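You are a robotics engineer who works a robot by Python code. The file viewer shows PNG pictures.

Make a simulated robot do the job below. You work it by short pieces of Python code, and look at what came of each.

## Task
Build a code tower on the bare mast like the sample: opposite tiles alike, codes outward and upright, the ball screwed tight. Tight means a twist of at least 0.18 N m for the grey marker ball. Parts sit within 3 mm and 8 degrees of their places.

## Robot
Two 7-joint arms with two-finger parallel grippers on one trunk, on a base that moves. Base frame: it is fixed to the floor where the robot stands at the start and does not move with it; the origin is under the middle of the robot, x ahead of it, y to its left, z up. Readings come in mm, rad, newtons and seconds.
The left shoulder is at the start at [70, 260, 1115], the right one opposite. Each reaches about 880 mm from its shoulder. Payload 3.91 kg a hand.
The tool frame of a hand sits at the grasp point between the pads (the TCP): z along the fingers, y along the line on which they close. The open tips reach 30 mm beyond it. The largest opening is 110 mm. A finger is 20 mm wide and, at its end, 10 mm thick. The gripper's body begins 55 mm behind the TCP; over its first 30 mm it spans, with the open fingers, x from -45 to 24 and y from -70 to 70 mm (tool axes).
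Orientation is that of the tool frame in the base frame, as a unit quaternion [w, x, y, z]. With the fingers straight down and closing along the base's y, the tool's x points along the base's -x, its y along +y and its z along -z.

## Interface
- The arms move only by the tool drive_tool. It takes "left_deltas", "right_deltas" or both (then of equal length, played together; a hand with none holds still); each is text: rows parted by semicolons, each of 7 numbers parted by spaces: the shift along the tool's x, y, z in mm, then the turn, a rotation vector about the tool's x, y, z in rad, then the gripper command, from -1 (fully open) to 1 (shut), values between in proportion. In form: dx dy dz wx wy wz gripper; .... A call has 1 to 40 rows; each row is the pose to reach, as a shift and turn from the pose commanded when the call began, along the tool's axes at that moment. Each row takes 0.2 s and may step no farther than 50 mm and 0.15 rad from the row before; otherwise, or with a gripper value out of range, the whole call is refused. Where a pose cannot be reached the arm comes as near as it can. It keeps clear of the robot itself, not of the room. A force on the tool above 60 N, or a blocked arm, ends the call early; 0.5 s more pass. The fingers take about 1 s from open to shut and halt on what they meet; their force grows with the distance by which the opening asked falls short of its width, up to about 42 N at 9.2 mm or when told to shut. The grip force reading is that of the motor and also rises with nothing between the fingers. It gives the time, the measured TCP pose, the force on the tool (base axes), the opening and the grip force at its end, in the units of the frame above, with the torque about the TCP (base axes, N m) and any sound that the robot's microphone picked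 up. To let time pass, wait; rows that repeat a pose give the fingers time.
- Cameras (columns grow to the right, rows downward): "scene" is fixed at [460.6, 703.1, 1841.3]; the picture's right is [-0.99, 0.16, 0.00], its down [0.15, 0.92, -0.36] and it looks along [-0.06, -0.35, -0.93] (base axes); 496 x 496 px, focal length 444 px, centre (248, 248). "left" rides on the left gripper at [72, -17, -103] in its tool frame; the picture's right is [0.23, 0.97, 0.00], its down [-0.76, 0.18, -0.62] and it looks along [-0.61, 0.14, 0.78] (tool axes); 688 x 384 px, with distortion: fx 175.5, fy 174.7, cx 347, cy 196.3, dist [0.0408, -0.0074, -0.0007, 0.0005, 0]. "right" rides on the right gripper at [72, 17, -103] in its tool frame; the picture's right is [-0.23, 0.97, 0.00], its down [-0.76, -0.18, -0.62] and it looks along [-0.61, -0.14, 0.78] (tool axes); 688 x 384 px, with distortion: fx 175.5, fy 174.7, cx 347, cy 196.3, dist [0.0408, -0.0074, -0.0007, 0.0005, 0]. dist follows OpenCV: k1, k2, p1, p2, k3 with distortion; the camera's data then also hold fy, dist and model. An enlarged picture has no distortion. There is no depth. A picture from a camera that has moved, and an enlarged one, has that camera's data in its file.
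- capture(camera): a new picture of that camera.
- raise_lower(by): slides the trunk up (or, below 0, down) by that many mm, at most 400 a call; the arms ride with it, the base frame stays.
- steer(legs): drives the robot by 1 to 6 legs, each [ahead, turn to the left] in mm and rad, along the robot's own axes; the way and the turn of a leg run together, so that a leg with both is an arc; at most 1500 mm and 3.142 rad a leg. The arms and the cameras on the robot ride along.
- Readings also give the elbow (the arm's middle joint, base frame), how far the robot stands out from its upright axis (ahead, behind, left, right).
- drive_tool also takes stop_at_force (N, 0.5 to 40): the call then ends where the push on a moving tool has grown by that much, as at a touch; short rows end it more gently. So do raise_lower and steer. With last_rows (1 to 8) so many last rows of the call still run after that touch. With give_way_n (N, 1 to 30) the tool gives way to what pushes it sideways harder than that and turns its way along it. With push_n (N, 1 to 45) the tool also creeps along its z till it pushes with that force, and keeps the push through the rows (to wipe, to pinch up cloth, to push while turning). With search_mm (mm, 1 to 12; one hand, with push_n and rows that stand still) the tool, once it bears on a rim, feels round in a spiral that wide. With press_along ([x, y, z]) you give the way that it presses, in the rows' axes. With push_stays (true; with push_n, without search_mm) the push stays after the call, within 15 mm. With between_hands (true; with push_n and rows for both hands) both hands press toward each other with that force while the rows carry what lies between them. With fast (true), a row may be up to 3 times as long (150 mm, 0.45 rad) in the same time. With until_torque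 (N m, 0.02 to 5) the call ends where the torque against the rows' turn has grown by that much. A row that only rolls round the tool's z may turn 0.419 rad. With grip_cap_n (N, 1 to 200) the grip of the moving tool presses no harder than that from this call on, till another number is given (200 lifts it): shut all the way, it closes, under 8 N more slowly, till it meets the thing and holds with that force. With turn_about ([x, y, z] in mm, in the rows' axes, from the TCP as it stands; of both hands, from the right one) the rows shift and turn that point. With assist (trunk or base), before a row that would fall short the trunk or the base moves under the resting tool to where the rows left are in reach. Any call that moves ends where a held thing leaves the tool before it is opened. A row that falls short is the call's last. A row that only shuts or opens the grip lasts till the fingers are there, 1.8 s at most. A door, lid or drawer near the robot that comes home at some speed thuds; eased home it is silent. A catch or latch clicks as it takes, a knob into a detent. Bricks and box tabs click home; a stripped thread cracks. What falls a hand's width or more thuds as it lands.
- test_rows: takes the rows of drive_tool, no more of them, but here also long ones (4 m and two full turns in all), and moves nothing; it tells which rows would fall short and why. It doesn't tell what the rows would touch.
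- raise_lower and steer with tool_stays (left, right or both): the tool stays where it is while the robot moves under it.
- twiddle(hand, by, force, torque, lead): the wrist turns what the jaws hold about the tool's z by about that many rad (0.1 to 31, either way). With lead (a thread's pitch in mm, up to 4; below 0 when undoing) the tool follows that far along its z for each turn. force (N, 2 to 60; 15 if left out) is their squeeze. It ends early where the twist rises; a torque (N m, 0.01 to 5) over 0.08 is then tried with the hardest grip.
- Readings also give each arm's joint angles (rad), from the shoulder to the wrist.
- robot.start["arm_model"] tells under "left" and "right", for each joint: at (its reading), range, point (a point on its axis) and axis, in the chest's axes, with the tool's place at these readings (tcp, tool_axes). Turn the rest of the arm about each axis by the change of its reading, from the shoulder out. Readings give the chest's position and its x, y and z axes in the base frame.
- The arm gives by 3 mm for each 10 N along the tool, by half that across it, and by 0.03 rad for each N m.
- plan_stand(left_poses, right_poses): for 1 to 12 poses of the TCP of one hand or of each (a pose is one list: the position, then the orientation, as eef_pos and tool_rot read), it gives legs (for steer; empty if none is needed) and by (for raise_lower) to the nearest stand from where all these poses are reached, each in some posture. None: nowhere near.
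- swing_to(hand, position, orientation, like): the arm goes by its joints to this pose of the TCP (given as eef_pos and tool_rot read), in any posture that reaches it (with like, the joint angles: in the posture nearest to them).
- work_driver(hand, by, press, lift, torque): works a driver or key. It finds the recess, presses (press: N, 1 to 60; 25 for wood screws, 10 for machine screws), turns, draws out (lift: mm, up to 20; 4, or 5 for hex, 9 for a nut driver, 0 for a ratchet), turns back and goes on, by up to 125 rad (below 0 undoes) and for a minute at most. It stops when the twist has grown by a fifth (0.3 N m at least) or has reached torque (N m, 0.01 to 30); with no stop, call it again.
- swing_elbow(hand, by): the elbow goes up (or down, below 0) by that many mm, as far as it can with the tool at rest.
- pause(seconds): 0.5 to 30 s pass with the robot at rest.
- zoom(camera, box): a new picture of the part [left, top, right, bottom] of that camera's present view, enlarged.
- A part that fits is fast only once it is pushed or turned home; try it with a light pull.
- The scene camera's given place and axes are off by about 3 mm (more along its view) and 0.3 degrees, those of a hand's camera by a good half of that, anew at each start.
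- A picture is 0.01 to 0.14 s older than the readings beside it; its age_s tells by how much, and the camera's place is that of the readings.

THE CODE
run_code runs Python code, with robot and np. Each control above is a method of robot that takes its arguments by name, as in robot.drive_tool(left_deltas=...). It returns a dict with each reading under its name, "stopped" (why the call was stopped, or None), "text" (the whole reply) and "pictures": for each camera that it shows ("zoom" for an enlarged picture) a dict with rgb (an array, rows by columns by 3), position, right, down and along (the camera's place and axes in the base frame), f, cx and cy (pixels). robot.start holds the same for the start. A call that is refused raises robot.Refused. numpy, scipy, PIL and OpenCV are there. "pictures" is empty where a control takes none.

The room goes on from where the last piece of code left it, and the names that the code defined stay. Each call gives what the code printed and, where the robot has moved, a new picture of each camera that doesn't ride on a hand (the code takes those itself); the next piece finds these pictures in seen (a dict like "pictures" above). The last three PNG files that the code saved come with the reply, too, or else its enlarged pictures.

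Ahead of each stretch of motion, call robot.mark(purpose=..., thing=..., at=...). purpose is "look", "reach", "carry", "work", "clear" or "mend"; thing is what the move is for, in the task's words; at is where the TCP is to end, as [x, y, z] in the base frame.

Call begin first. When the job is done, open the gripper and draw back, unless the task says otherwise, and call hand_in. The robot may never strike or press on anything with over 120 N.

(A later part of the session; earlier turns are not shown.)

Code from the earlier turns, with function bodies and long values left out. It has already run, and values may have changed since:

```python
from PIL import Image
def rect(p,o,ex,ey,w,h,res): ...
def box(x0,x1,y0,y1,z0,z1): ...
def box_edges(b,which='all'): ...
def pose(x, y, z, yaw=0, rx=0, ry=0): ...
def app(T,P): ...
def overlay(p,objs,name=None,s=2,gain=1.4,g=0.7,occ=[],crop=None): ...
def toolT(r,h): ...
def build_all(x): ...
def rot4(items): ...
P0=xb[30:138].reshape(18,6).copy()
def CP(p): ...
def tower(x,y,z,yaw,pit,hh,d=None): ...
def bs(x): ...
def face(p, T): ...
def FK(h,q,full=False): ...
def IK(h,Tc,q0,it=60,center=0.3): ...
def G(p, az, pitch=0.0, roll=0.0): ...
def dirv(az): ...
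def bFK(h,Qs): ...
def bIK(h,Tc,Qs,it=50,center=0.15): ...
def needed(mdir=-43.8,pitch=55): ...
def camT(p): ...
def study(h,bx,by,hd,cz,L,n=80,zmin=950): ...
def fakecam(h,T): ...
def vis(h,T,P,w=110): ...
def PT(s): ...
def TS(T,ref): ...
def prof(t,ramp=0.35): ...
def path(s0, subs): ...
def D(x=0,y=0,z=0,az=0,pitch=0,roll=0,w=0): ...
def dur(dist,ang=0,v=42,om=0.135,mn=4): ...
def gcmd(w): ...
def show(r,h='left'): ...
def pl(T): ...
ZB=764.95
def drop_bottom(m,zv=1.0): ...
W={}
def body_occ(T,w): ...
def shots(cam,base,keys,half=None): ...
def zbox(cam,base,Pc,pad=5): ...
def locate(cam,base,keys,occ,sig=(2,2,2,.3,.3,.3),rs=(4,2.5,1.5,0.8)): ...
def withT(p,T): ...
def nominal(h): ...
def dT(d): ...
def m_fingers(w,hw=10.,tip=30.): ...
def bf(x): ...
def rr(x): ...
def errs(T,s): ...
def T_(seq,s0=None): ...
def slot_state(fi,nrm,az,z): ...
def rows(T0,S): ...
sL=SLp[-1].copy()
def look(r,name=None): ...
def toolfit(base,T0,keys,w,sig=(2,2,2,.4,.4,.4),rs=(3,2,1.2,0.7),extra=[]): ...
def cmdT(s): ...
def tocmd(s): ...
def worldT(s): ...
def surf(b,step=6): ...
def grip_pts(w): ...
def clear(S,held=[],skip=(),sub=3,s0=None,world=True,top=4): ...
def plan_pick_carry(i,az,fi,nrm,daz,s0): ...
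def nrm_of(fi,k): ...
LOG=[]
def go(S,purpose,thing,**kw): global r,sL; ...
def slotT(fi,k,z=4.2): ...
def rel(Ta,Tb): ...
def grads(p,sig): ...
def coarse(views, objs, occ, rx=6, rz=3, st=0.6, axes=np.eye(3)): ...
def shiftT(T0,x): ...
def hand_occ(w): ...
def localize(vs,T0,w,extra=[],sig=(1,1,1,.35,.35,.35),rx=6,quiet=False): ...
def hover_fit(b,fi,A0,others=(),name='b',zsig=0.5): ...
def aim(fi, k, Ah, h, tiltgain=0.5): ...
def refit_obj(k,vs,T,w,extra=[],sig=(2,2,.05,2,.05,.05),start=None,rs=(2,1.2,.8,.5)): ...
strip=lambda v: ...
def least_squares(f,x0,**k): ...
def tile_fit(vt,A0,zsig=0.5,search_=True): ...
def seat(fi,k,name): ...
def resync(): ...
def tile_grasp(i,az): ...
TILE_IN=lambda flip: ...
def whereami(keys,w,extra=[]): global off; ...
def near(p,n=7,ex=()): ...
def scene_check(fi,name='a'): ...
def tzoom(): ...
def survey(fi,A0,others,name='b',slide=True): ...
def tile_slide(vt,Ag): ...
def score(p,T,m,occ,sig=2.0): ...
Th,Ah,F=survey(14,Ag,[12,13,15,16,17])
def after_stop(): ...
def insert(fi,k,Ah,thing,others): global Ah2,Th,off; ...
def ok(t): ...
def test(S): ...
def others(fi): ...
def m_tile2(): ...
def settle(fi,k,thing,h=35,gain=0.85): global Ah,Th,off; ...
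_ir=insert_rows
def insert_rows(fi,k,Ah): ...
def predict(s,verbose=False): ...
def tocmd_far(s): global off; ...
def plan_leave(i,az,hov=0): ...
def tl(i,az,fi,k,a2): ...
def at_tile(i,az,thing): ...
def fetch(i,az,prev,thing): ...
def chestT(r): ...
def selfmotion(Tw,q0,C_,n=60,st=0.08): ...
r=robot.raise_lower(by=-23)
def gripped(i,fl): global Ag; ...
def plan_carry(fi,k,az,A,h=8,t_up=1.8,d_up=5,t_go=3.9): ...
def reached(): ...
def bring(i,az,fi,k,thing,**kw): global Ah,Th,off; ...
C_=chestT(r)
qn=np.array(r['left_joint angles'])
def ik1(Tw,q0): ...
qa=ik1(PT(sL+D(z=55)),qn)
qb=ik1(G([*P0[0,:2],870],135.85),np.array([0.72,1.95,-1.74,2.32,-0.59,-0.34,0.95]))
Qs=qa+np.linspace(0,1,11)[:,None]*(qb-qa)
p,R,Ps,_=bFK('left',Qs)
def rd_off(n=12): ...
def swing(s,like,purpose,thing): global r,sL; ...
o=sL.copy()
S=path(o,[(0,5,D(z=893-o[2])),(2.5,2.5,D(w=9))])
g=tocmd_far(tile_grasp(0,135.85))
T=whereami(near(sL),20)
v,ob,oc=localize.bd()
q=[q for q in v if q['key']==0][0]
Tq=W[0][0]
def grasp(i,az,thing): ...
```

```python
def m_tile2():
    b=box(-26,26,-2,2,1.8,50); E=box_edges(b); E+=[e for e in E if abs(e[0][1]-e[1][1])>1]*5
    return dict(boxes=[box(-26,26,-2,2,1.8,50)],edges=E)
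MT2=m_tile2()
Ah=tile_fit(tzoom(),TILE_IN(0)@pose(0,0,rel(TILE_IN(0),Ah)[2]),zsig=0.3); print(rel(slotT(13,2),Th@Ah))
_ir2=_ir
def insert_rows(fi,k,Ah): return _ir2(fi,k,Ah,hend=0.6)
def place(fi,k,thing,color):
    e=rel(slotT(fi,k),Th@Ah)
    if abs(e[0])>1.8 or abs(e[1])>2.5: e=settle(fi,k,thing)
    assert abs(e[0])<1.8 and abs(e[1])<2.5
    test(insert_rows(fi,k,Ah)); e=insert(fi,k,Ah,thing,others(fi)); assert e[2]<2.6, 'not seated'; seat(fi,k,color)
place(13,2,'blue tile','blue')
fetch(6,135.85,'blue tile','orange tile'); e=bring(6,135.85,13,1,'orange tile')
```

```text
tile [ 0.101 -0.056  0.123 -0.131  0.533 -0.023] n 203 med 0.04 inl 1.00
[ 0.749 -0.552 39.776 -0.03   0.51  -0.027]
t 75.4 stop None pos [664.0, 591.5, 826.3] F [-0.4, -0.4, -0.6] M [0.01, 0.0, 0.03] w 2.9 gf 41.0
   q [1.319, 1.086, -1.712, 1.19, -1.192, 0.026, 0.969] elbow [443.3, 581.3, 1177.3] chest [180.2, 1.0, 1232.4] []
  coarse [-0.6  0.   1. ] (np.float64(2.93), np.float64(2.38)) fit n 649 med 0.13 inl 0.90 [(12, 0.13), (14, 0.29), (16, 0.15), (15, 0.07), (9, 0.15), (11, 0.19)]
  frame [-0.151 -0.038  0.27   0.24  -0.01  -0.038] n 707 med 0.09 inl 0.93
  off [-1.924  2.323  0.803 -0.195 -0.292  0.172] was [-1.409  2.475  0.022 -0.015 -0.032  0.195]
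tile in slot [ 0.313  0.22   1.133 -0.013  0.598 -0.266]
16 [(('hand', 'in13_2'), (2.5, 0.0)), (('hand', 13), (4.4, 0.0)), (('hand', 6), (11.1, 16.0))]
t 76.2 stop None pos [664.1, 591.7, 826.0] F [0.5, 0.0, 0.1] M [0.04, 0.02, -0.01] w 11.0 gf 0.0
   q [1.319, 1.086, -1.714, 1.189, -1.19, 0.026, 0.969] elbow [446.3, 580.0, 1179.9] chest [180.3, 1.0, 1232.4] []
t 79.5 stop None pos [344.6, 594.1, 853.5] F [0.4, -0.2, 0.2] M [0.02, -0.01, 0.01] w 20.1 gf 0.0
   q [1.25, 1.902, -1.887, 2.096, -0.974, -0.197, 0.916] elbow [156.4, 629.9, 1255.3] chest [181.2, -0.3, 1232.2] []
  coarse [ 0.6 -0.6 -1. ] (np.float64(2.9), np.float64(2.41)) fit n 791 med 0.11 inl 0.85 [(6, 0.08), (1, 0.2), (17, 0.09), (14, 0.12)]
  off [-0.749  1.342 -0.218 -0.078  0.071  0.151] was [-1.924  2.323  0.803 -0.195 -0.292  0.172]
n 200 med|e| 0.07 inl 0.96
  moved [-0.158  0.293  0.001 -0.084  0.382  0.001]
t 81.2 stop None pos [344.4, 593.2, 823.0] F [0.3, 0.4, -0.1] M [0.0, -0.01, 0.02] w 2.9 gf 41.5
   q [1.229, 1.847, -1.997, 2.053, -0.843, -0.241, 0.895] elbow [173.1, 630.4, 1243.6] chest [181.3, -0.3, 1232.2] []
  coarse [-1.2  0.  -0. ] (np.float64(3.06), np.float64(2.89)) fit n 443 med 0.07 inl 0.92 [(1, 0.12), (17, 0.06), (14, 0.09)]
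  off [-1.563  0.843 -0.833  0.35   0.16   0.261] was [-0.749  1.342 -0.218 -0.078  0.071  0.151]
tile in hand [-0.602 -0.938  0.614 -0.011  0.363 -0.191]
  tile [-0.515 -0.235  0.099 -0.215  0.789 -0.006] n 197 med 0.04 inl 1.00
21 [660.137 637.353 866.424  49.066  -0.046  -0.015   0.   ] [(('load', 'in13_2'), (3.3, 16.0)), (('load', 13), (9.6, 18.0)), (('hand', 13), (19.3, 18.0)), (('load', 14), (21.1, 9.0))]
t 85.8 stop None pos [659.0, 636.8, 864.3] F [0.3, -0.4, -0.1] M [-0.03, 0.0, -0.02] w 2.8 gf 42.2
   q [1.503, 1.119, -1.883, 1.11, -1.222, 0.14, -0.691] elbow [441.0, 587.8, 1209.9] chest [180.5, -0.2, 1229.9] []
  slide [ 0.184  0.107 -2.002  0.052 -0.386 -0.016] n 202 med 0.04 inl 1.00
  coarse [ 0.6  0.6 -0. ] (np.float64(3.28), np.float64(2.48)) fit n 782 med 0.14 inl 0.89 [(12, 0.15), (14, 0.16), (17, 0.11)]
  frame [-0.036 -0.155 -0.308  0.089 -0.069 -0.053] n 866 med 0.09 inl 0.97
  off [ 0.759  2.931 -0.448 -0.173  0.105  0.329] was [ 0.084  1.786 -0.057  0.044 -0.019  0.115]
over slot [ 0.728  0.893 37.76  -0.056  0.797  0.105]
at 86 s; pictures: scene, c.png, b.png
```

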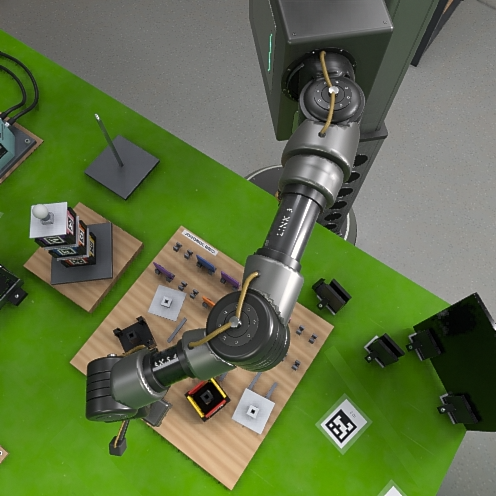

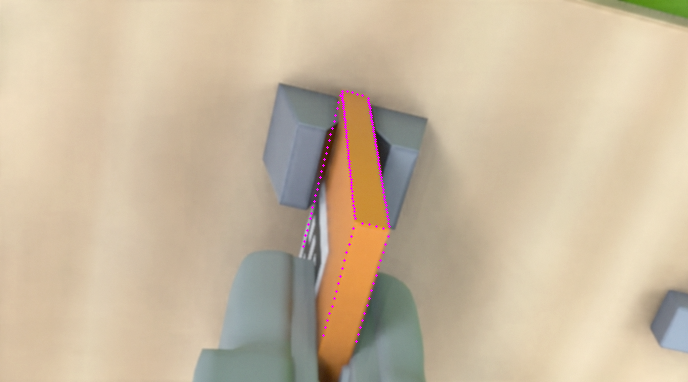

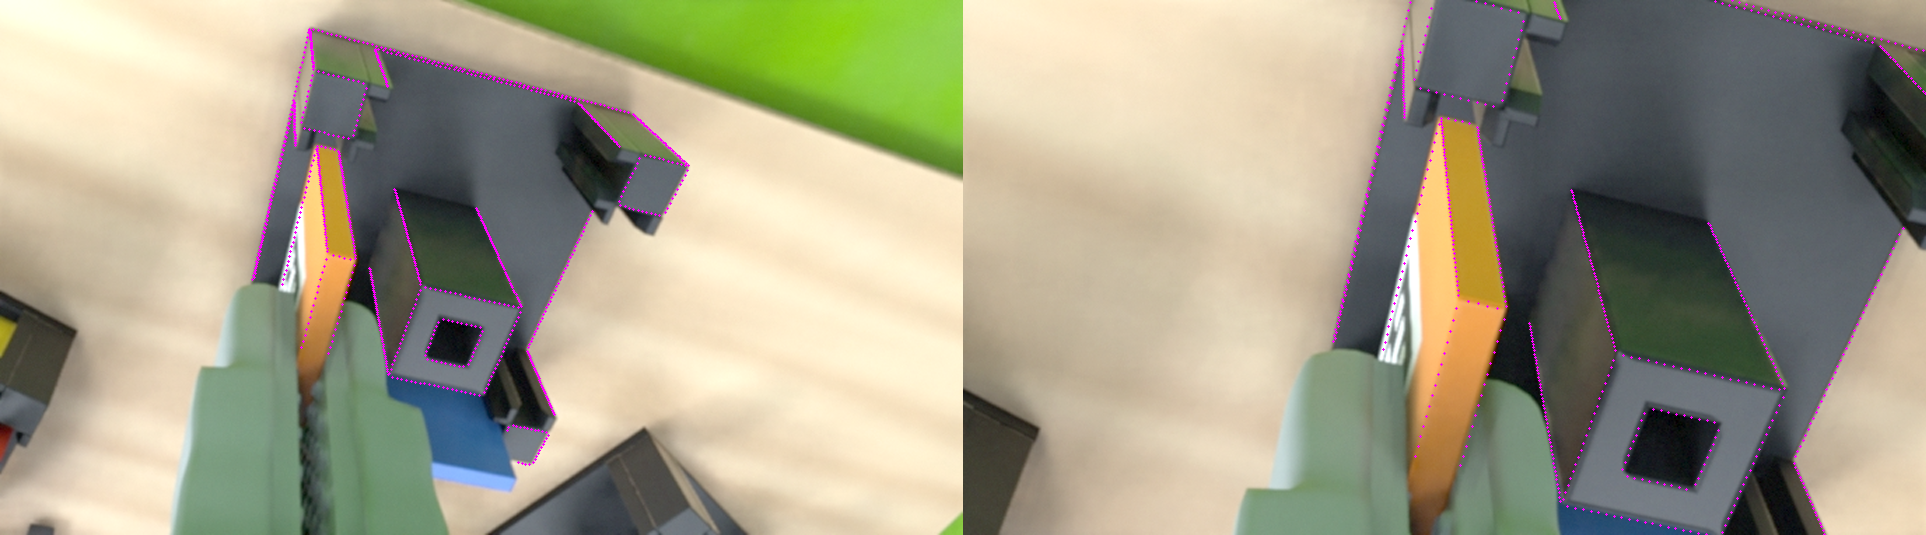

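```python
place(13,1,'orange tile','orange')
fetch(9,-44.15,'orange tile','second orange tile'); e=bring(9,-44.15,13,3,'second orange tile')
```

```text
t 88.4 stop None pos [658.8, 634.7, 829.0] F [0.3, -0.2, -0.7] M [0.01, 0.0, 0.0] w 2.8 gf 42.1
   q [1.412, 1.089, -1.883, 1.072, -1.134, 0.141, -0.693] elbow [447.5, 584.5, 1188.7] chest [180.6, -0.3, 1229.9] []
  coarse [-0.6  0.6 -0. ] (np.float64(2.89), np.float64(2.63)) fit n 432 med 0.11 inl 0.91 [(12, 0.16), (14, 0.1), (17, 0.1)]
  frame [-0.936  0.886 -0.664  0.163 -0.032 -0.025] n 700 med 0.11 inl 0.95
  off [ 0.053  2.74  -0.873 -0.327  0.185  0.161] was [ 0.759  2.931 -0.448 -0.173  0.105  0.329]
tile in slot [ 0.256 -0.284  0.856 -0.04   0.653 -0.314]
20 [(('hand', 'in13_1'), (2.7, 2.3)), (('hand', 13), (5.3, 0.0)), (('hand', 9), (10.2, 20.0))]
t 89.0 stop None pos [658.8, 634.9, 828.7] F [0.7, 0.5, -0.2] M [-0.02, 0.01, -0.02] w 10.5 gf 0.1
   q [1.412, 1.089, -1.883, 1.072, -1.133, 0.141, -0.693] elbow [447.5, 584.5, 1188.7] chest [180.7, -0.1, 1229.9] []
t 93.2 stop None pos [502.3, 436.6, 855.2] F [0.0, 0.1, 0.0] M [-0.04, -0.01, -0.01] w 20.1 gf 0.1
   q [1.468, 1.293, -1.937, 2.232, -1.208, -0.305, -1.454] elbow [379.7, 618.9, 1206.7] chest [180.7, -0.3, 1230.0] []
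  coarse [ 1.8 -3.   2. ] (np.float64(2.93), np.float64(2.16)) fit n 955 med 0.09 inl 0.97 [(9, 0.1), (8, 0.07), (3, 0.07), (16, 0.17), (4, 0.06), (15, 0.06)]
  off [ 1.026 -0.863  0.29  -0.008 -0.341  0.211] was [ 0.053  2.74  -0.873 -0.327  0.185  0.161]
n 196 med|e| 0.07 inl 0.99
  moved [ 0.251  0.174  0.003 -0.096  0.272  0.002]
t 95.1 stop None pos [502.7, 437.8, 823.4] F [0.4, -0.5, 0.8] M [0.0, -0.02, 0.0] w 2.7 gf 41.9
   q [1.382, 1.265, -1.955, 2.162, -1.122, -0.347, -1.515] elbow [386.0, 613.5, 1193.2] chest [180.6, -0.2, 1230.0] []
  coarse [-1.2  0.6 -0. ] (np.float64(3.1), np.float64(2.25)) fit n 637 med 0.09 inl 0.93 [(3, 0.07), (16, 0.16), (4, 0.06), (15, 0.05)]
  off [ 0.243  0.01   0.548  0.097 -0.156  0.285] was [ 1.026 -0.863  0.29  -0.008 -0.341  0.211]
tile in hand [-1.38   0.254 -0.253  0.169  0.207 -0.097]
  tile [-1.131  0.246  0.072  0.17   0.132 -0.01 ] n 205 med 0.03 inl 1.00
22 [705.557 594.16  866.548  49.282  -0.025   0.02    0.   ] [(('load', 'in13_2'), (3.9, 19.0)), (('load', 13), (9.8, 18.3)), (('hand', 13), (19.8, 19.0)), (('load', 8), (21.0, 0.0))]
t 99.7 stop None pos [704.2, 593.1, 866.1] F [0.7, 1.0, 1.2] M [0.0, 0.02, 0.01] w 2.7 gf 41.7
   q [1.532, 0.983, -1.948, 1.065, -1.203, 0.175, -0.593] elbow [483.7, 563.2, 1211.3] chest [180.6, -0.2, 1230.0] []
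  slide [-0.014 -0.023 -0.127 -0.074  0.12  -0.007] n 207 med 0.02 inl 1.00
  coarse [ 0.   1.8 -0. ] (np.float64(3.22), np.float64(2.63)) fit n 721 med 0.14 inl 0.89 [(12, 0.1), (14, 0.18), (16, 0.09), (17, 0.1)]
  frame [ 0.36  -0.371  0.569  0.205 -0.031 -0.045] n 554 med 0.13 inl 0.95
  off [ 0.556  3.332 -0.446  0.205  0.082  0.041] was [ 0.244  2.474 -0.121  0.006 -0.031  0.152]
over slot [-0.553 -0.371 38.762 -0.337  0.111 -0.334]
at 100 s; pictures: scene, c.png, b.png
```

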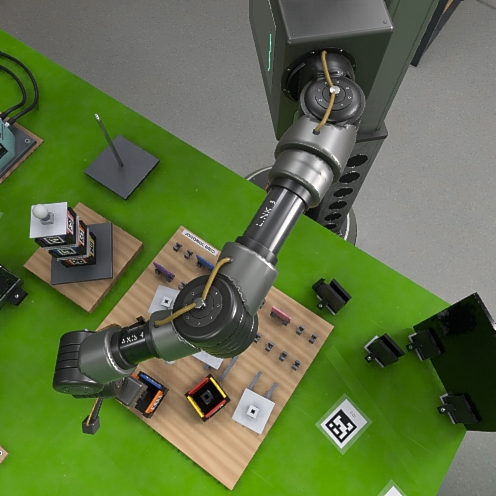

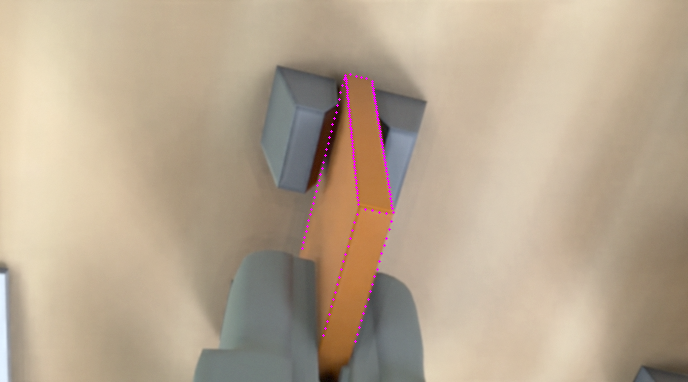

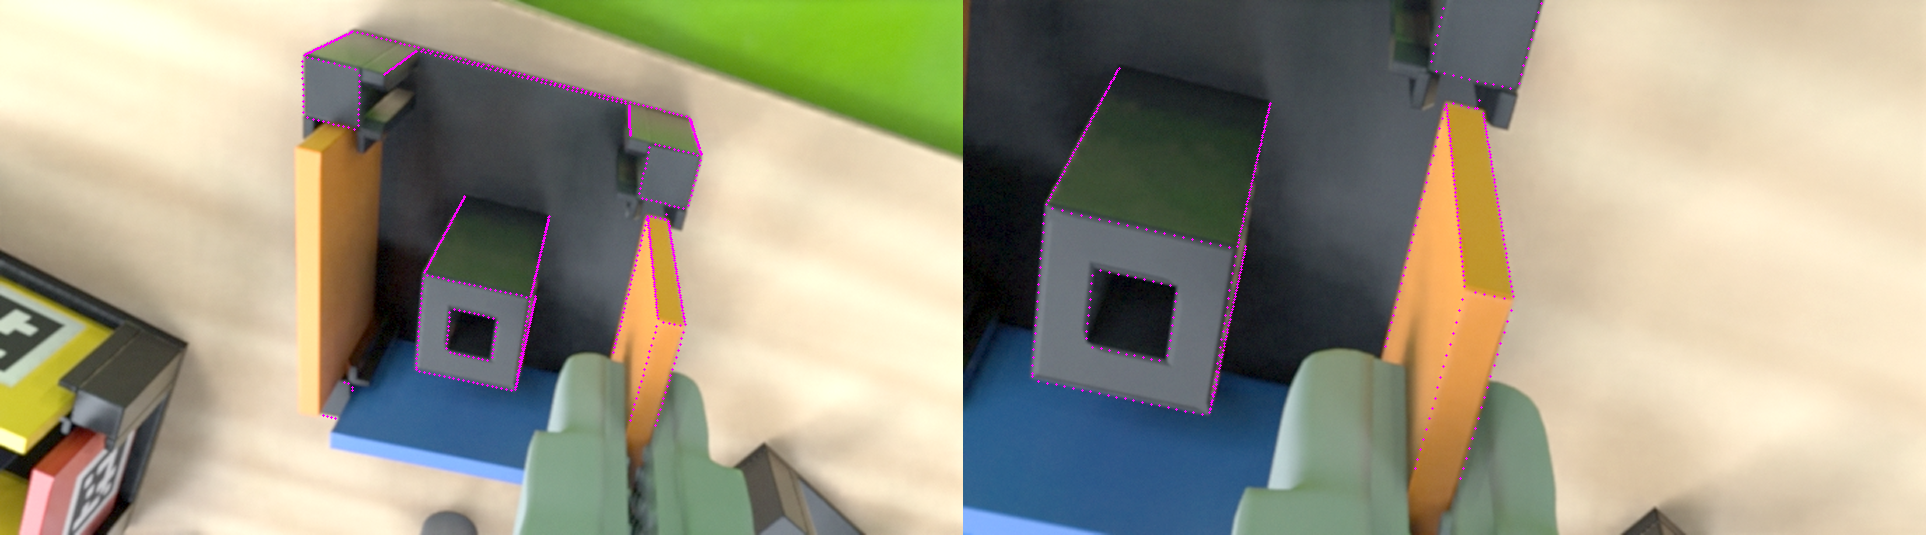

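```python
place(13,3,'second orange tile','orange')
fetch(4,-44.15,'second orange tile','second blue tile'); e=bring(4,-44.15,13,0,'second blue tile')
```

```text
t 102.4 stop None pos [703.7, 590.2, 828.2] F [-0.1, 1.1, -0.3] M [-0.01, -0.03, -0.03] w 2.7 gf 41.8
   q [1.443, 0.962, -1.937, 1.025, -1.119, 0.173, -0.585] elbow [485.6, 550.4, 1188.0] chest [180.7, -0.2, 1229.9] []
  coarse [ 0.  -1.8 -0. ] (np.float64(3.14), np.float64(2.91)) fit n 548 med 0.14 inl 0.89 [(12, 0.18), (14, 0.17), (17, 0.1)]
  frame [-0.647  0.039 -0.028  0.249 -0.007 -0.002] n 536 med 0.12 inl 0.96
  off [-0.045  2.141  0.35   0.286 -0.254  0.303] was [ 0.556  3.332 -0.446  0.205  0.082  0.041]
tile in slot [ 0.559  0.354  1.43   0.001  0.343 -0.039]
20 [(('hand', 'in13_3'), (2.7, 1.3)), (('hand', 13), (5.6, 0.0)), (('hand', 4), (10.4, 20.0))]
t 103.2 stop None pos [703.8, 590.3, 827.7] F [-0.6, -0.2, 0.1] M [0.03, 0.0, -0.04] w 10.6 gf 0.1
   q [1.442, 0.96, -1.937, 1.021, -1.119, 0.175, -0.586] elbow [487.6, 556.7, 1186.8] chest [180.6, -0.2, 1229.9] []
t 107.4 stop None pos [506.2, 331.7, 853.6] F [0.4, -0.1, 0.4] M [0.0, 0.0, -0.02] w 19.6 gf 0.0
   q [1.482, 0.955, -2.004, 2.372, -1.236, -0.393, -0.984] elbow [489.6, 553.4, 1195.8] chest [182.6, -1.0, 1231.7] []
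  coarse [ 2.4 -3.  -1. ] (np.float64(2.89), np.float64(2.25)) fit n 644 med 0.11 inl 0.95 [(4, 0.09), (3, 0.09), (11, 0.04), (15, 0.14), (16, 0.1)]
  off [ 2.422 -0.415  0.35   0.018 -0.052  0.162] was [-0.045  2.141  0.35   0.286 -0.254  0.303]
n 203 med|e| 0.05 inl 0.99
  moved [ 0.005  0.026  0.001  0.133  0.111 -0.002]
t 109.0 stop None pos [504.1, 330.9, 823.8] F [-0.5, 0.1, 0.2] M [-0.02, 0.01, -0.04] w 2.8 gf 41.8
   q [1.393, 0.948, -2.009, 2.304, -1.18, -0.459, -1.056] elbow [486.9, 553.1, 1175.0] chest [182.7, -1.0, 1231.6] []
  coarse [-0.6  0.  -0. ] (np.float64(3.18), np.float64(2.7)) fit n 443 med 0.15 inl 0.86 [(11, 0.07), (15, 0.15), (12, 0.22)]
  off [ 2.094 -0.561 -0.782  0.181 -0.254  0.458] was [ 2.422 -0.415  0.35   0.018 -0.052  0.162]
tile in hand [-0.101  0.083  1.132  0.415 -0.034 -0.262]
  tile [-0.609  0.105 -0.025  0.307 -0.44  -0.007] n 203 med 0.03 inl 1.00
33 [705.192 639.161 865.828 139.709   0.011   0.076   0.   ] [(('load', 'in13_3'), (3.9, 30.0)), (('load', 'in13_1'), (4.1, 28.7)), (('load', 13), (9.8, 30.0)), (('load', 3), (17.9, 2.3))]
t 115.9 stop None pos [704.3, 637.1, 866.2] F [0.4, 0.4, -0.1] M [-0.05, 0.02, 0.0] w 2.8 gf 42.2
   q [1.482, 0.948, -1.92, 0.812, -1.223, 0.25, 0.782] elbow [494.3, 554.1, 1200.8] chest [181.2, 0.6, 1233.6] []
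  slide [-0.186 -0.014 -0.352 -0.102 -0.195  0.01 ] n 206 med 0.02 inl 1.00
  coarse [-0.6  0.   1. ] (np.float64(2.98), np.float64(2.58)) fit n 803 med 0.13 inl 0.91 [(12, 0.15), (14, 0.78), (16, 0.19), (15, 0.12), (11, 0.07)]
  frame [-0.113  0.185  0.351 -0.313  0.018 -0.06 ] n 541 med 0.13 inl 0.97
  off [-2.594  2.     0.678 -0.078 -0.166  0.148] was [-1.673  1.966 -0.132  0.051 -0.058  0.18 ]
over slot [-0.386  0.173 39.876 -0.102 -0.593  0.285]
at 116 s; pictures: scene, c.png, b.png
```

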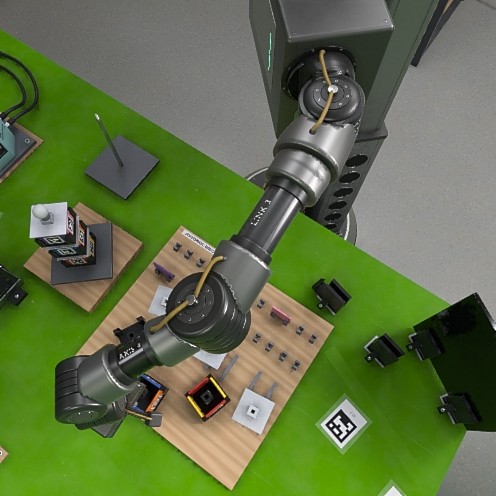

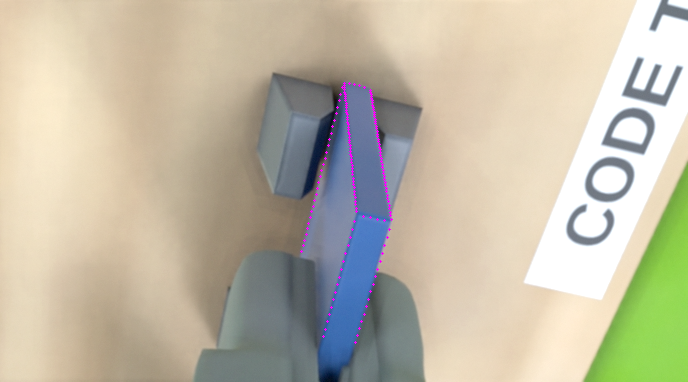

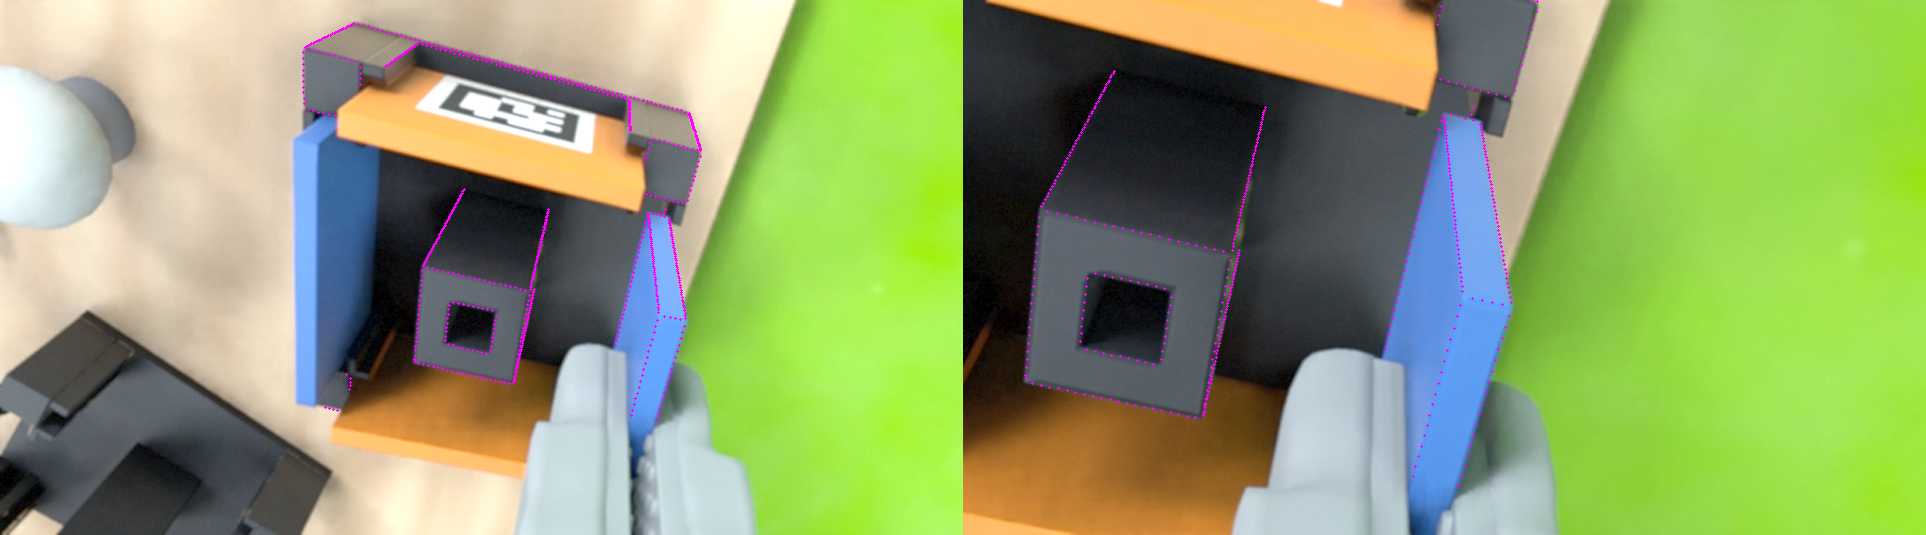

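```python
place(13,0,'second blue tile','blue')
fetch(1,135.85,'second blue tile','pink tile'); scene_check(13); e=bring(1,135.85,12,2,'pink tile')
```

```text
t 118.5 stop None pos [703.3, 637.1, 827.2] F [0.0, 0.8, 0.3] M [0.04, -0.01, -0.01] w 2.8 gf 41.8
   q [1.386, 0.906, -1.915, 0.737, -1.145, 0.271, 0.775] elbow [500.1, 542.7, 1176.2] chest [180.9, 0.3, 1233.6] []
  coarse [ 0.6  0.  -1. ] (np.float64(3.04), np.float64(2.74)) fit n 565 med 0.12 inl 0.93 [(12, 0.17), (16, 0.2), (15, 0.1), (11, 0.08)]
  frame [-0.213  0.514 -0.468  0.996  0.026 -0.014] n 510 med 0.11 inl 0.95
  off [-3.465  2.523  0.888  0.124 -0.394  0.405] was [-2.594  2.     0.678 -0.078 -0.166  0.148]
tile in slot [-0.107  0.186  1.276  0.226 -0.41  -0.696]
17 [(('hand', 'in13_0'), (2.7, 0.0)), (('hand', 13), (5.3, 0.0)), (('hand', 1), (11.6, 17.0))]
t 119.6 stop None pos [703.2, 637.7, 826.3] F [0.8, -0.2, -0.8] M [-0.05, 0.03, 0.05] w 10.9 gf 0.1
   q [1.384, 0.904, -1.915, 0.735, -1.143, 0.271, 0.775] elbow [500.5, 540.2, 1174.1] chest [181.2, 0.6, 1233.6] []
t 123.4 stop None pos [346.4, 484.1, 855.0] F [-0.1, -0.3, -0.1] M [0.0, 0.0, 0.0] w 19.7 gf 0.1
   q [1.401, 1.768, -2.082, 2.424, -1.061, -0.468, 1.326] elbow [196.9, 636.8, 1232.4] chest [182.4, 0.5, 1235.1] []
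  coarse [ 1.8 -3.  -1. ] (np.float64(2.54), np.float64(2.13)) fit n 1007 med 0.10 inl 0.90 [(1, 0.11), (8, 0.21), (16, 0.06), (17, 0.07), (14, 0.18)]
  off [-0.831 -0.565 -0.071  0.343  0.039  0.46 ] was [-3.465  2.523  0.888  0.124 -0.394  0.405]
n 196 med|e| 0.05 inl 0.94
  moved [ 0.01  -0.258  0.001 -0.016 -0.24  -0.002]
t 125.0 stop None pos [346.4, 487.6, 822.1] F [-0.1, -0.2, 0.1] M [-0.01, 0.02, -0.01] w 3.1 gf 42.1
   q [1.358, 1.719, -2.196, 2.339, -0.873, -0.508, 1.21] elbow [214.3, 635.9, 1222.7] chest [182.3, 0.6, 1235.1] []
  coarse [ 0.6 -0.6 -2. ] (np.float64(2.68), np.float64(2.36)) fit n 643 med 0.09 inl 0.91 [(8, 0.07), (16, 0.1), (17, 0.05), (14, 0.16)]
  off [-0.721  0.034 -1.904  0.066 -0.064  0.198] was [-0.831 -0.565 -0.071  0.343  0.039  0.46 ]
tile in hand [-0.076  0.213  1.831 -0.293 -0.269  0.324]
  tile [-0.378 -0.197 -0.007 -0.103 -0.744 -0.017] n 198 med 0.05 inl 1.00
n 1142 med|e| 0.10 inl 0.94
  frame [ 0.752 -0.451 -0.597] tiles {2: [-0.1, 0.1, 0.0], 1: [0.2, -0.3, 1.5], 3: [0.0, 0.3, 2.0], 0: [-0.1, 0.2, 0.9]}
17 [668.117 475.096 865.196 108.861  -0.04    0.098   0.   ] [(('load', 12), (9.6, 14.0)), (('hand', 12), (18.3, 14.0)), (('load', 'rack0'), (22.0, 0.0)), (('load', 'rack2'), (31.4, 1.3))]
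t 128.9 stop None pos [667.1, 474.2, 865.4] F [0.5, -0.3, -0.3] M [-0.01, 0.0, -0.01] w 2.9 gf 42.4
   q [1.496, 1.028, -1.845, 1.593, -1.236, -0.045, 0.895] elbow [471.8, 568.5, 1212.2] chest [182.2, 0.6, 1235.6] []
  slide [-0.193  0.041  0.469 -0.032  0.356 -0.023] n 201 med 0.05 inl 1.00
  coarse [ 1.2  0.6 -0. ] (np.float64(3.18), np.float64(2.47)) fit n 676 med 0.10 inl 0.91 [(15, 0.07), (13, 0.29), (11, 0.25), (16, 0.27), (8, 0.18), (3, 0.1)]
  frame [ 0.047 -0.282  0.011 -0.027  0.019 -0.056] n 830 med 0.12 inl 0.95
  off [-0.233  2.    -0.308  0.432  0.083  0.227] was [-1.288  2.293 -0.102  0.069 -0.08   0.213]
over slot [ 0.321 -0.354 40.074 -0.043 -0.766  0.   ]
at 129 s; pictures: scene, c.png, a.png, b.png
```

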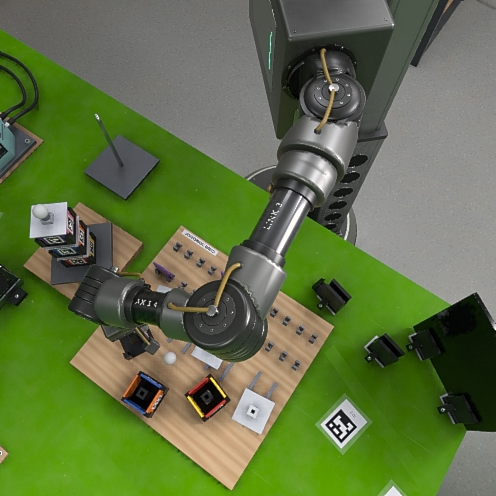

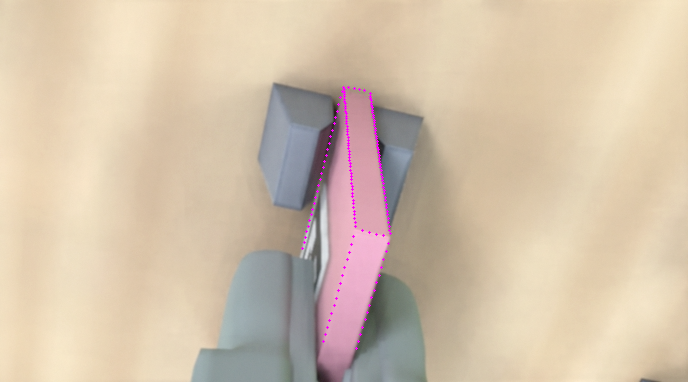

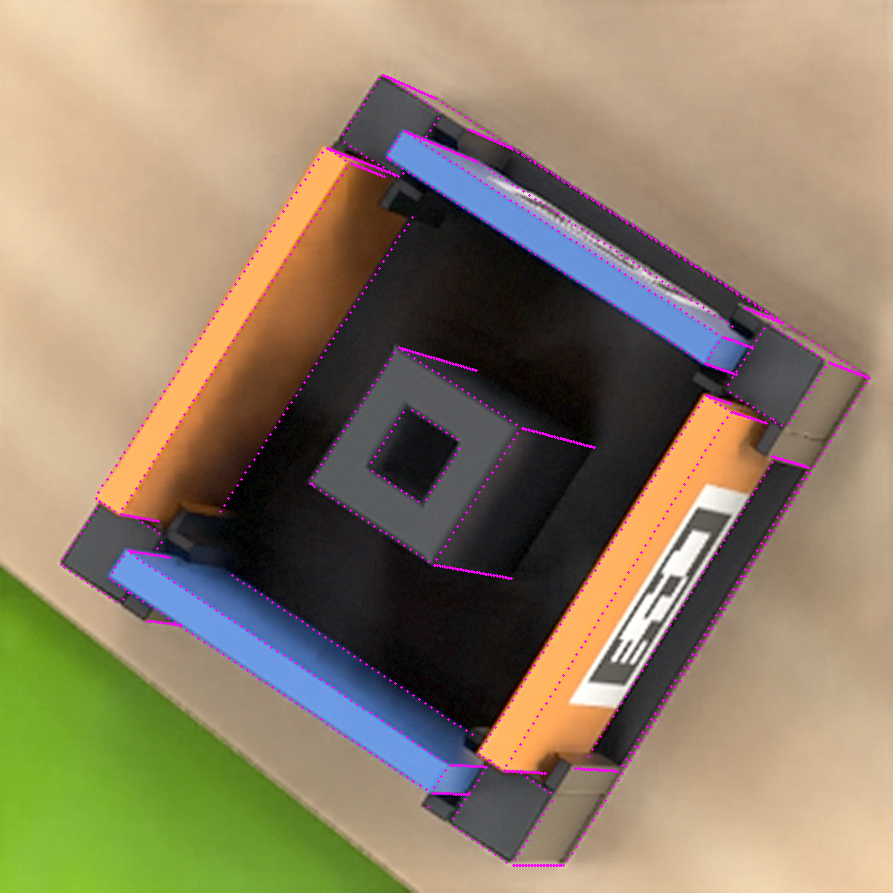

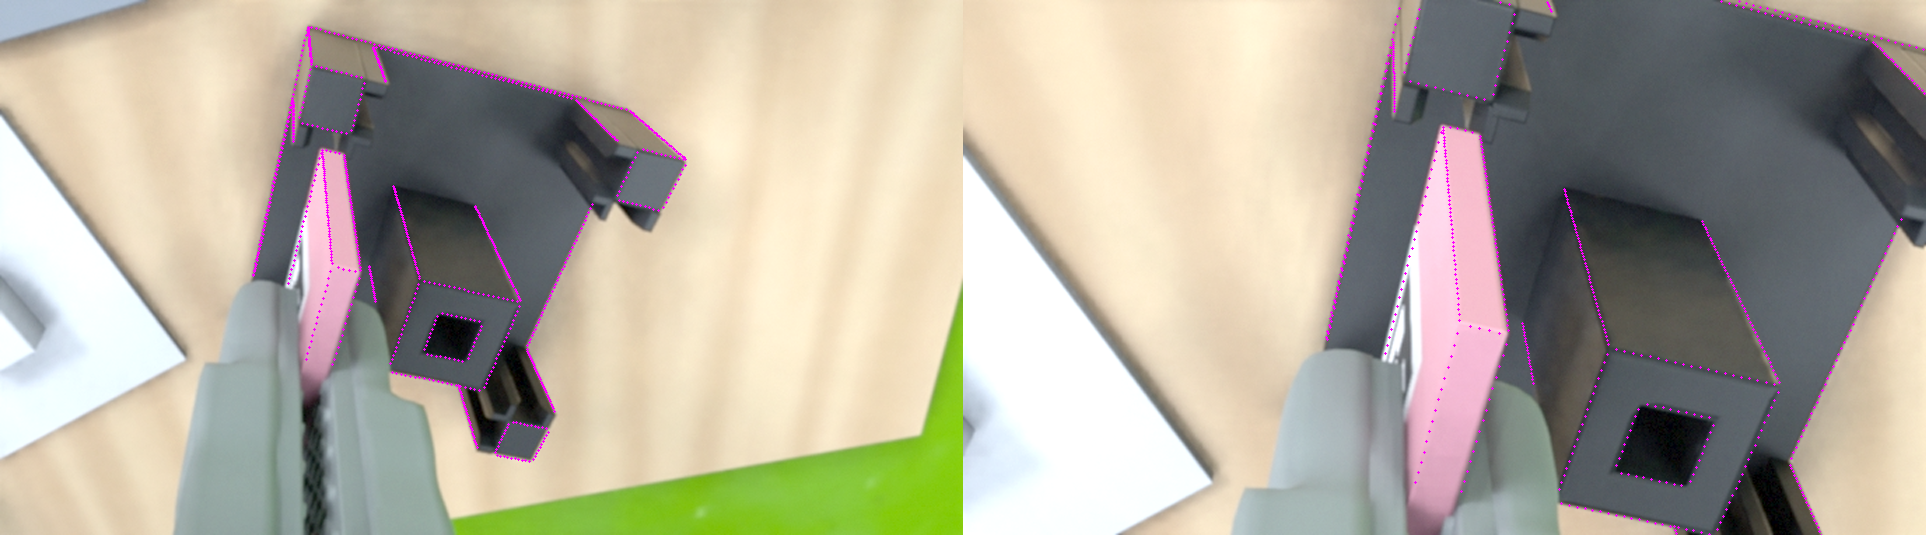

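```python
def scene_update(fi):
    x=scene_check(fi); W[fi][0]=W[fi][0]@pose(x[0],x[1],0,x[2]); W[fi][0][2,3]=ZB; resync()
scene_update(13); scene_update(14)
place(12,2,'pink tile','pink')
fetch(3,135.85,'pink tile','purple tile'); e=bring(3,135.85,12,1,'purple tile')
```

```text
n 1141 med|e| 0.10 inl 0.94
  frame [ 0.753 -0.451 -0.588] tiles {2: [0.1, 0.1, 0.4], 1: [0.2, -0.3, 1.4], 3: [0.1, 0.2, 2.1], 0: [-0.2, 0.2, 1.4]}
n 860 med|e| 0.08 inl 0.94
  frame [ 0.314 -0.042  0.088] tiles {1: [-0.1, -0.1, 1.2], 3: [0.1, -0.2, 0.8], 0: [-0.0, 0.4, 1.3], 2: [-0.5, 0.9, 1.2]}
t 131.9 stop stopped in row 12 (left hand): the force on the tool changed by as much as was asked; the commanded pose now lies on the row's line, as far along as the tool got pos [666.1, 474.7, 826.8] F [-0.2, 0.1, 1.3] M [-0.02, -0.01, 0.03] w 2.9 gf 42.0
   q [1.407, 1.009, -1.85, 1.534, -1.141, -0.065, 0.852] elbow [473.4, 567.1, 1188.0] chest [182.3, 0.5, 1235.6] []
  coarse [ 0.   1.2 -0. ] (np.float64(3.3), np.float64(2.73)) fit n 480 med 0.10 inl 0.85 [(15, 0.09), (13, 0.18), (16, 0.48), (3, 0.1)]
  frame [-0.045 -0.063 -0.257  0.001  0.066  0.026] n 691 med 0.09 inl 0.94
  off [-0.348  2.618 -1.142  0.065 -0.046  0.147] was [-0.233  2.    -0.308  0.432  0.083  0.227]
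tile in slot [ 0.347 -0.153  1.098 -0.054  0.015 -0.081]
13 [(('hand', 'in12_2'), (2.8, 2.3)), (('hand', 12), (4.1, 0.0)), (('hand', 3), (10.8, 13.0))]
t 132.4 stop None pos [666.2, 474.9, 826.5] F [-0.7, 0.9, 0.7] M [-0.02, -0.04, 0.0] w 11.3 gf 0.1
   q [1.407, 1.009, -1.85, 1.532, -1.141, -0.065, 0.852] elbow [473.4, 567.1, 1188.0] chest [182.4, 0.6, 1235.6] []
t 135.2 stop None pos [454.0, 382.5, 855.0] F [0.0, -0.1, -0.1] M [-0.03, 0.04, -0.01] w 19.7 gf 0.0
   q [1.306, 1.206, -1.859, 2.457, -1.281, -0.473, 1.991] elbow [404.5, 601.7, 1187.7] chest [180.9, 1.3, 1237.4] []
  coarse [-0.6 -2.4  2. ] (np.float64(2.95), np.float64(2.33)) fit n 1247 med 0.11 inl 0.95 [(3, 0.09), (8, 0.05), (15, 0.09), (16, 0.2), (12, 0.09), (14, 0.16)]
  off [-1.487  0.539  0.906  0.066 -0.221  0.034] was [-0.348  2.618 -0.308  0.065 -0.046  0.147]
n 201 med|e| 0.06 inl 0.97
  moved [ 0.225 -0.005  0.     0.06  -0.019  0.001]
t 137.1 stop None pos [454.6, 382.6, 821.6] F [-0.1, -0.1, 0.1] M [-0.01, 0.0, 0.02] w 2.7 gf 41.9
   q [1.208, 1.185, -1.868, 2.36, -1.19, -0.531, 1.89] elbow [406.2, 601.7, 1169.7] chest [180.9, 1.1, 1237.4] []
  coarse [ 0.6  1.2 -2. ] (np.float64(3.08), np.float64(2.68)) fit n 768 med 0.14 inl 0.91 [(8, 0.14), (15, 0.08), (16, 0.15), (12, 0.09), (14, 0.31)]
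  off [-0.879  1.084 -0.027 -0.045 -0.013  0.106] was [-1.487  0.539  0.906  0.066 -0.221  0.034]
tile in hand [-0.015  0.421  0.931 -0.393  0.073 -0.1  ]
  tile [ 0.017 -0.237  0.162  0.095  0.754 -0.018] n 203 med 0.04 inl 1.00
25 [685.526 514.886 865.771  18.859  -0.095  -0.054   0.   ] [(('load', 'in12_2'), (3.5, 19.7)), (('load', 12), (9.6, 21.0)), (('hand', 12), (19.0, 22.0)), (('load', 'rack4'), (22.7, 0.0))]
t 142.2 stop None pos [684.5, 513.6, 865.3] F [-0.5, 0.4, -0.1] M [-0.03, 0.0, -0.04] w 2.9 gf 42.0
   q [1.592, 1.009, -2.028, 1.442, -1.136, 0.07, -0.796] elbow [472.3, 562.4, 1226.7] chest [180.8, -0.4, 1236.9] []
  slide [ 0.126  0.114  0.434 -0.068 -0.247 -0.012] n 203 med 0.04 inl 1.00
  coarse [ 0.   0.6 -0. ] (np.float64(3.19), np.float64(2.44)) fit n 764 med 0.14 inl 0.89 [(15, 0.07), (13, 0.18), (11, 0.36), (16, 0.15), (14, 0.14), (17, 0.24)]
  frame [ 0.099  0.309  0.048  0.234 -0.047 -0.047] n 841 med 0.11 inl 0.97
  off [ 0.968  2.438 -0.748  0.012  0.177  0.065] was [ 1.03   1.901 -0.142  0.082 -0.073  0.19 ]
over slot [-0.532  0.862 39.606  0.007  0.843 -0.389]
at 142 s; pictures: scene, a.png, c.png, b.png
```

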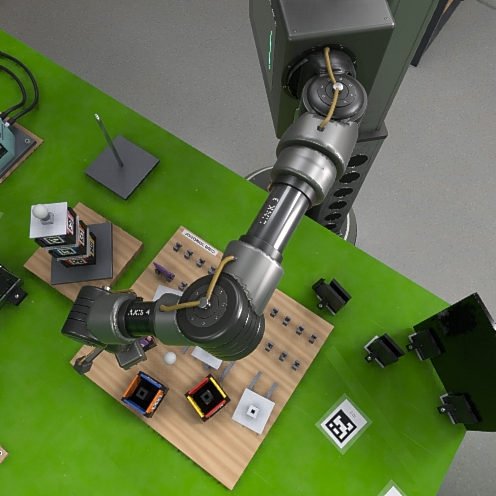

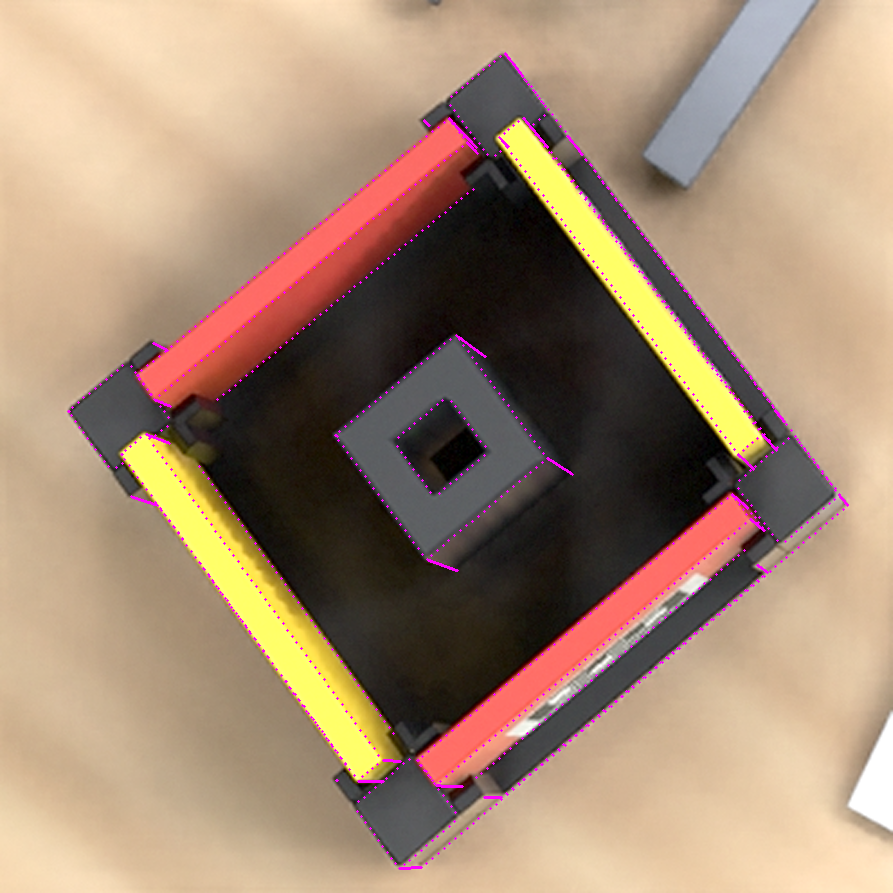

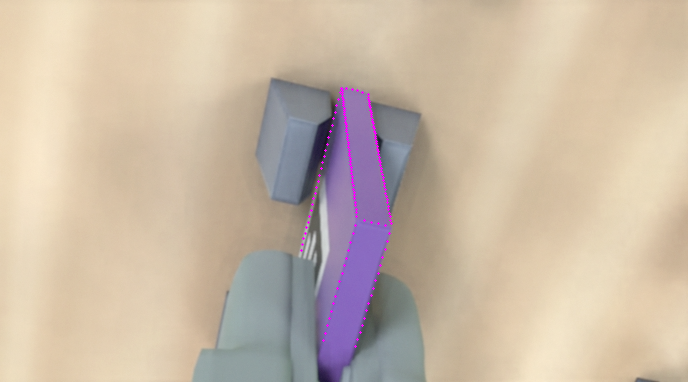

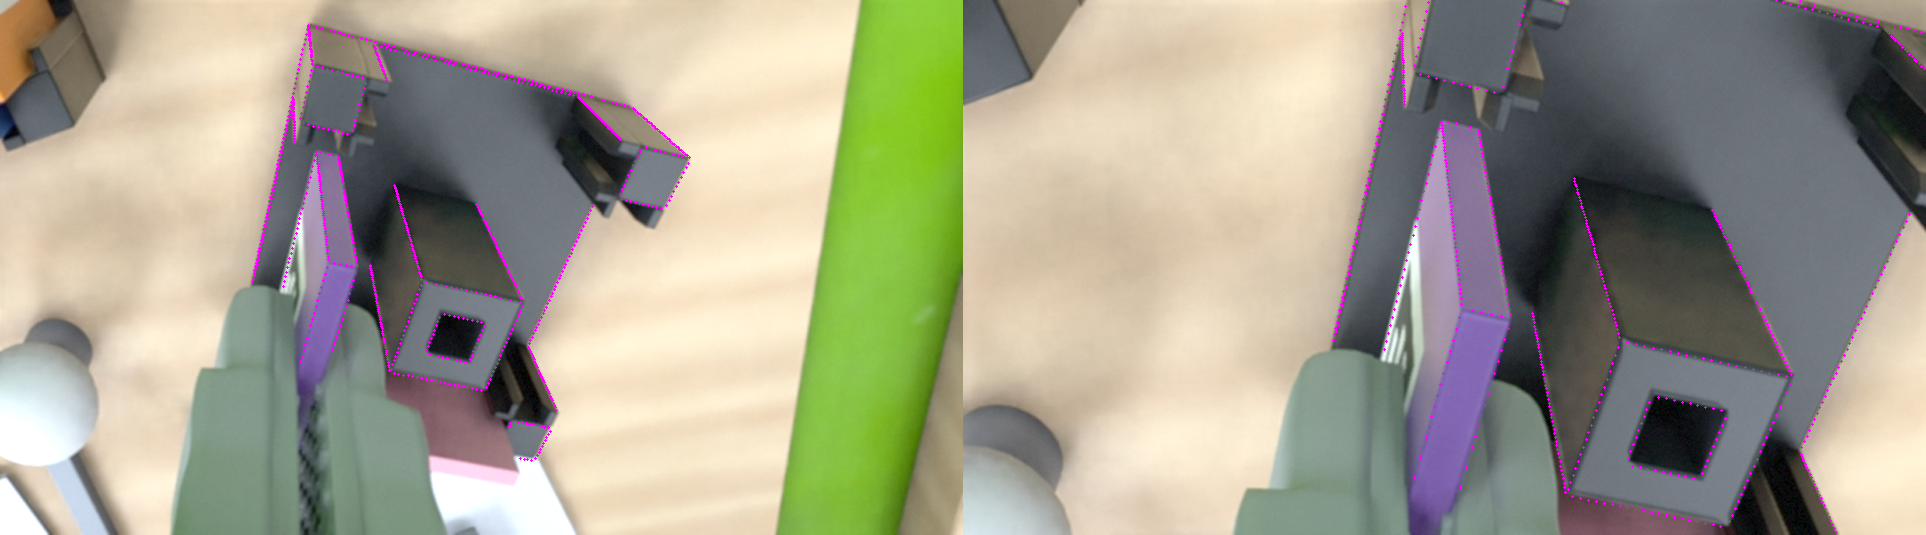

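```python
place(12,1,'purple tile','purple')
fetch(11,-44.15,'purple tile','second purple tile'); e=bring(11,-44.15,12,3,'second purple tile')
```

```text
t 144.9 stop None pos [684.2, 514.0, 827.1] F [-0.6, 0.5, -0.5] M [0.01, -0.04, 0.03] w 2.9 gf 41.8
   q [1.501, 0.984, -2.025, 1.391, -1.049, 0.051, -0.803] elbow [481.6, 563.0, 1206.5] chest [180.8, -0.5, 1236.9] []
  coarse [ 0.  -1.2  1. ] (np.float64(3.01), np.float64(2.76)) fit n 445 med 0.12 inl 0.94 [(15, 0.07), (13, 0.17), (14, 0.07), (17, 0.41)]
  frame [ 0.066 -0.399 -0.267  0.172 -0.002 -0.094] n 689 med 0.12 inl 0.93
  off [ 0.71   1.638  0.143  0.152 -0.124  0.211] was [ 0.968  2.438 -0.748  0.012  0.177  0.065]
tile in slot [-0.276 -0.134  1.758  0.037  0.248 -0.085]
16 [(('hand', 'in12_1'), (2.8, 2.3)), (('hand', 12), (5.4, 2.3)), (('hand', 11), (10.8, 16.0))]
t 145.5 stop None pos [684.4, 514.0, 826.8] F [0.3, -0.1, -0.4] M [0.02, 0.01, -0.04] w 10.7 gf 0.0
   q [1.499, 0.984, -2.025, 1.389, -1.049, 0.052, -0.803] elbow [481.6, 563.0, 1206.5] chest [180.8, -0.5, 1236.9] []
t 149.0 stop None pos [612.5, 331.7, 854.0] F [-0.2, 0.1, -0.1] M [-0.02, 0.04, -0.01] w 19.6 gf 0.1
   q [1.576, 0.84, -2.047, 2.012, -1.129, -0.192, -1.218] elbow [523.7, 524.5, 1223.0] chest [181.1, 1.2, 1234.4] []
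  coarse [ 1.2 -3.6 -0. ] (np.float64(2.78), np.float64(2.3)) fit n 928 med 0.15 inl 0.86 [(11, 0.14), (15, 0.12), (12, 0.19), (13, 0.13)]
  off [ 1.303 -1.525  0.088 -0.018 -0.249 -0.037] was [ 0.71   1.638  0.143  0.152 -0.124  0.211]
n 196 med|e| 0.04 inl 0.98
  moved [ 0.774 -0.084  0.001 -0.091 -0.186  0.001]
t 150.7 stop None pos [610.7, 334.7, 824.0] F [-0.8, -0.5, 0.7] M [-0.03, 0.01, 0.02] w 3.1 gf 41.8
   q [1.504, 0.824, -2.058, 1.944, -1.086, -0.227, -1.269] elbow [525.4, 519.4, 1204.3] chest [181.0, 1.1, 1234.4] []
  coarse [ 0.   1.8 -1. ] (np.float64(2.99), np.float64(2.52)) fit n 720 med 0.12 inl 0.86 [(15, 0.07), (12, 0.17), (13, 0.15)]
  off [ 0.646  0.703 -1.26   0.211 -0.073 -0.303] was [ 1.303 -1.525  0.088 -0.018 -0.249 -0.037]
tile in hand [-2.313  1.294  1.36   0.161  0.287  0.135]
  tile [-1.693  0.209  0.021  0.396  0.202 -0.011] n 202 med 0.05 inl 1.00
18 [705.144 454.661 865.504  19.322  -0.097  -0.056   0.   ] [(('load', 'in12_2'), (4.2, 13.7)), (('load', 12), (9.8, 14.7)), (('hand', 12), (18.5, 15.0)), (('load', 'rack10'), (22.5, 0.0))]
t 154.7 stop None pos [703.7, 454.2, 865.2] F [-0.2, -0.3, 0.0] M [0.01, 0.0, -0.03] w 3.0 gf 41.9
   q [1.585, 0.904, -1.99, 1.492, -1.164, 0.04, -0.639] elbow [507.8, 542.9, 1223.6] chest [180.4, 1.3, 1233.0] []
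  slide [-0.21  -0.147  0.487 -0.15   0.108  0.017] n 209 med 0.03 inl 1.00
  coarse [ 0.   0.6 -0. ] (np.float64(3.27), np.float64(3.08)) fit n 829 med 0.15 inl 0.87 [(15, 0.34), (13, 0.12), (16, 0.09), (14, 0.18), (17, 0.21)]
  frame [-0.496 -0.029  0.169  0.571 -0.053 -0.017] n 551 med 0.14 inl 0.96
  off [ 1.039  1.714  0.519  0.1   -0.108 -0.017] was [ 0.876  1.808 -0.444  0.085 -0.073  0.132]
over slot [-0.677  0.943 41.055  0.227  0.159 -0.713]
at 155 s; pictures: scene, c.png, b.png
```

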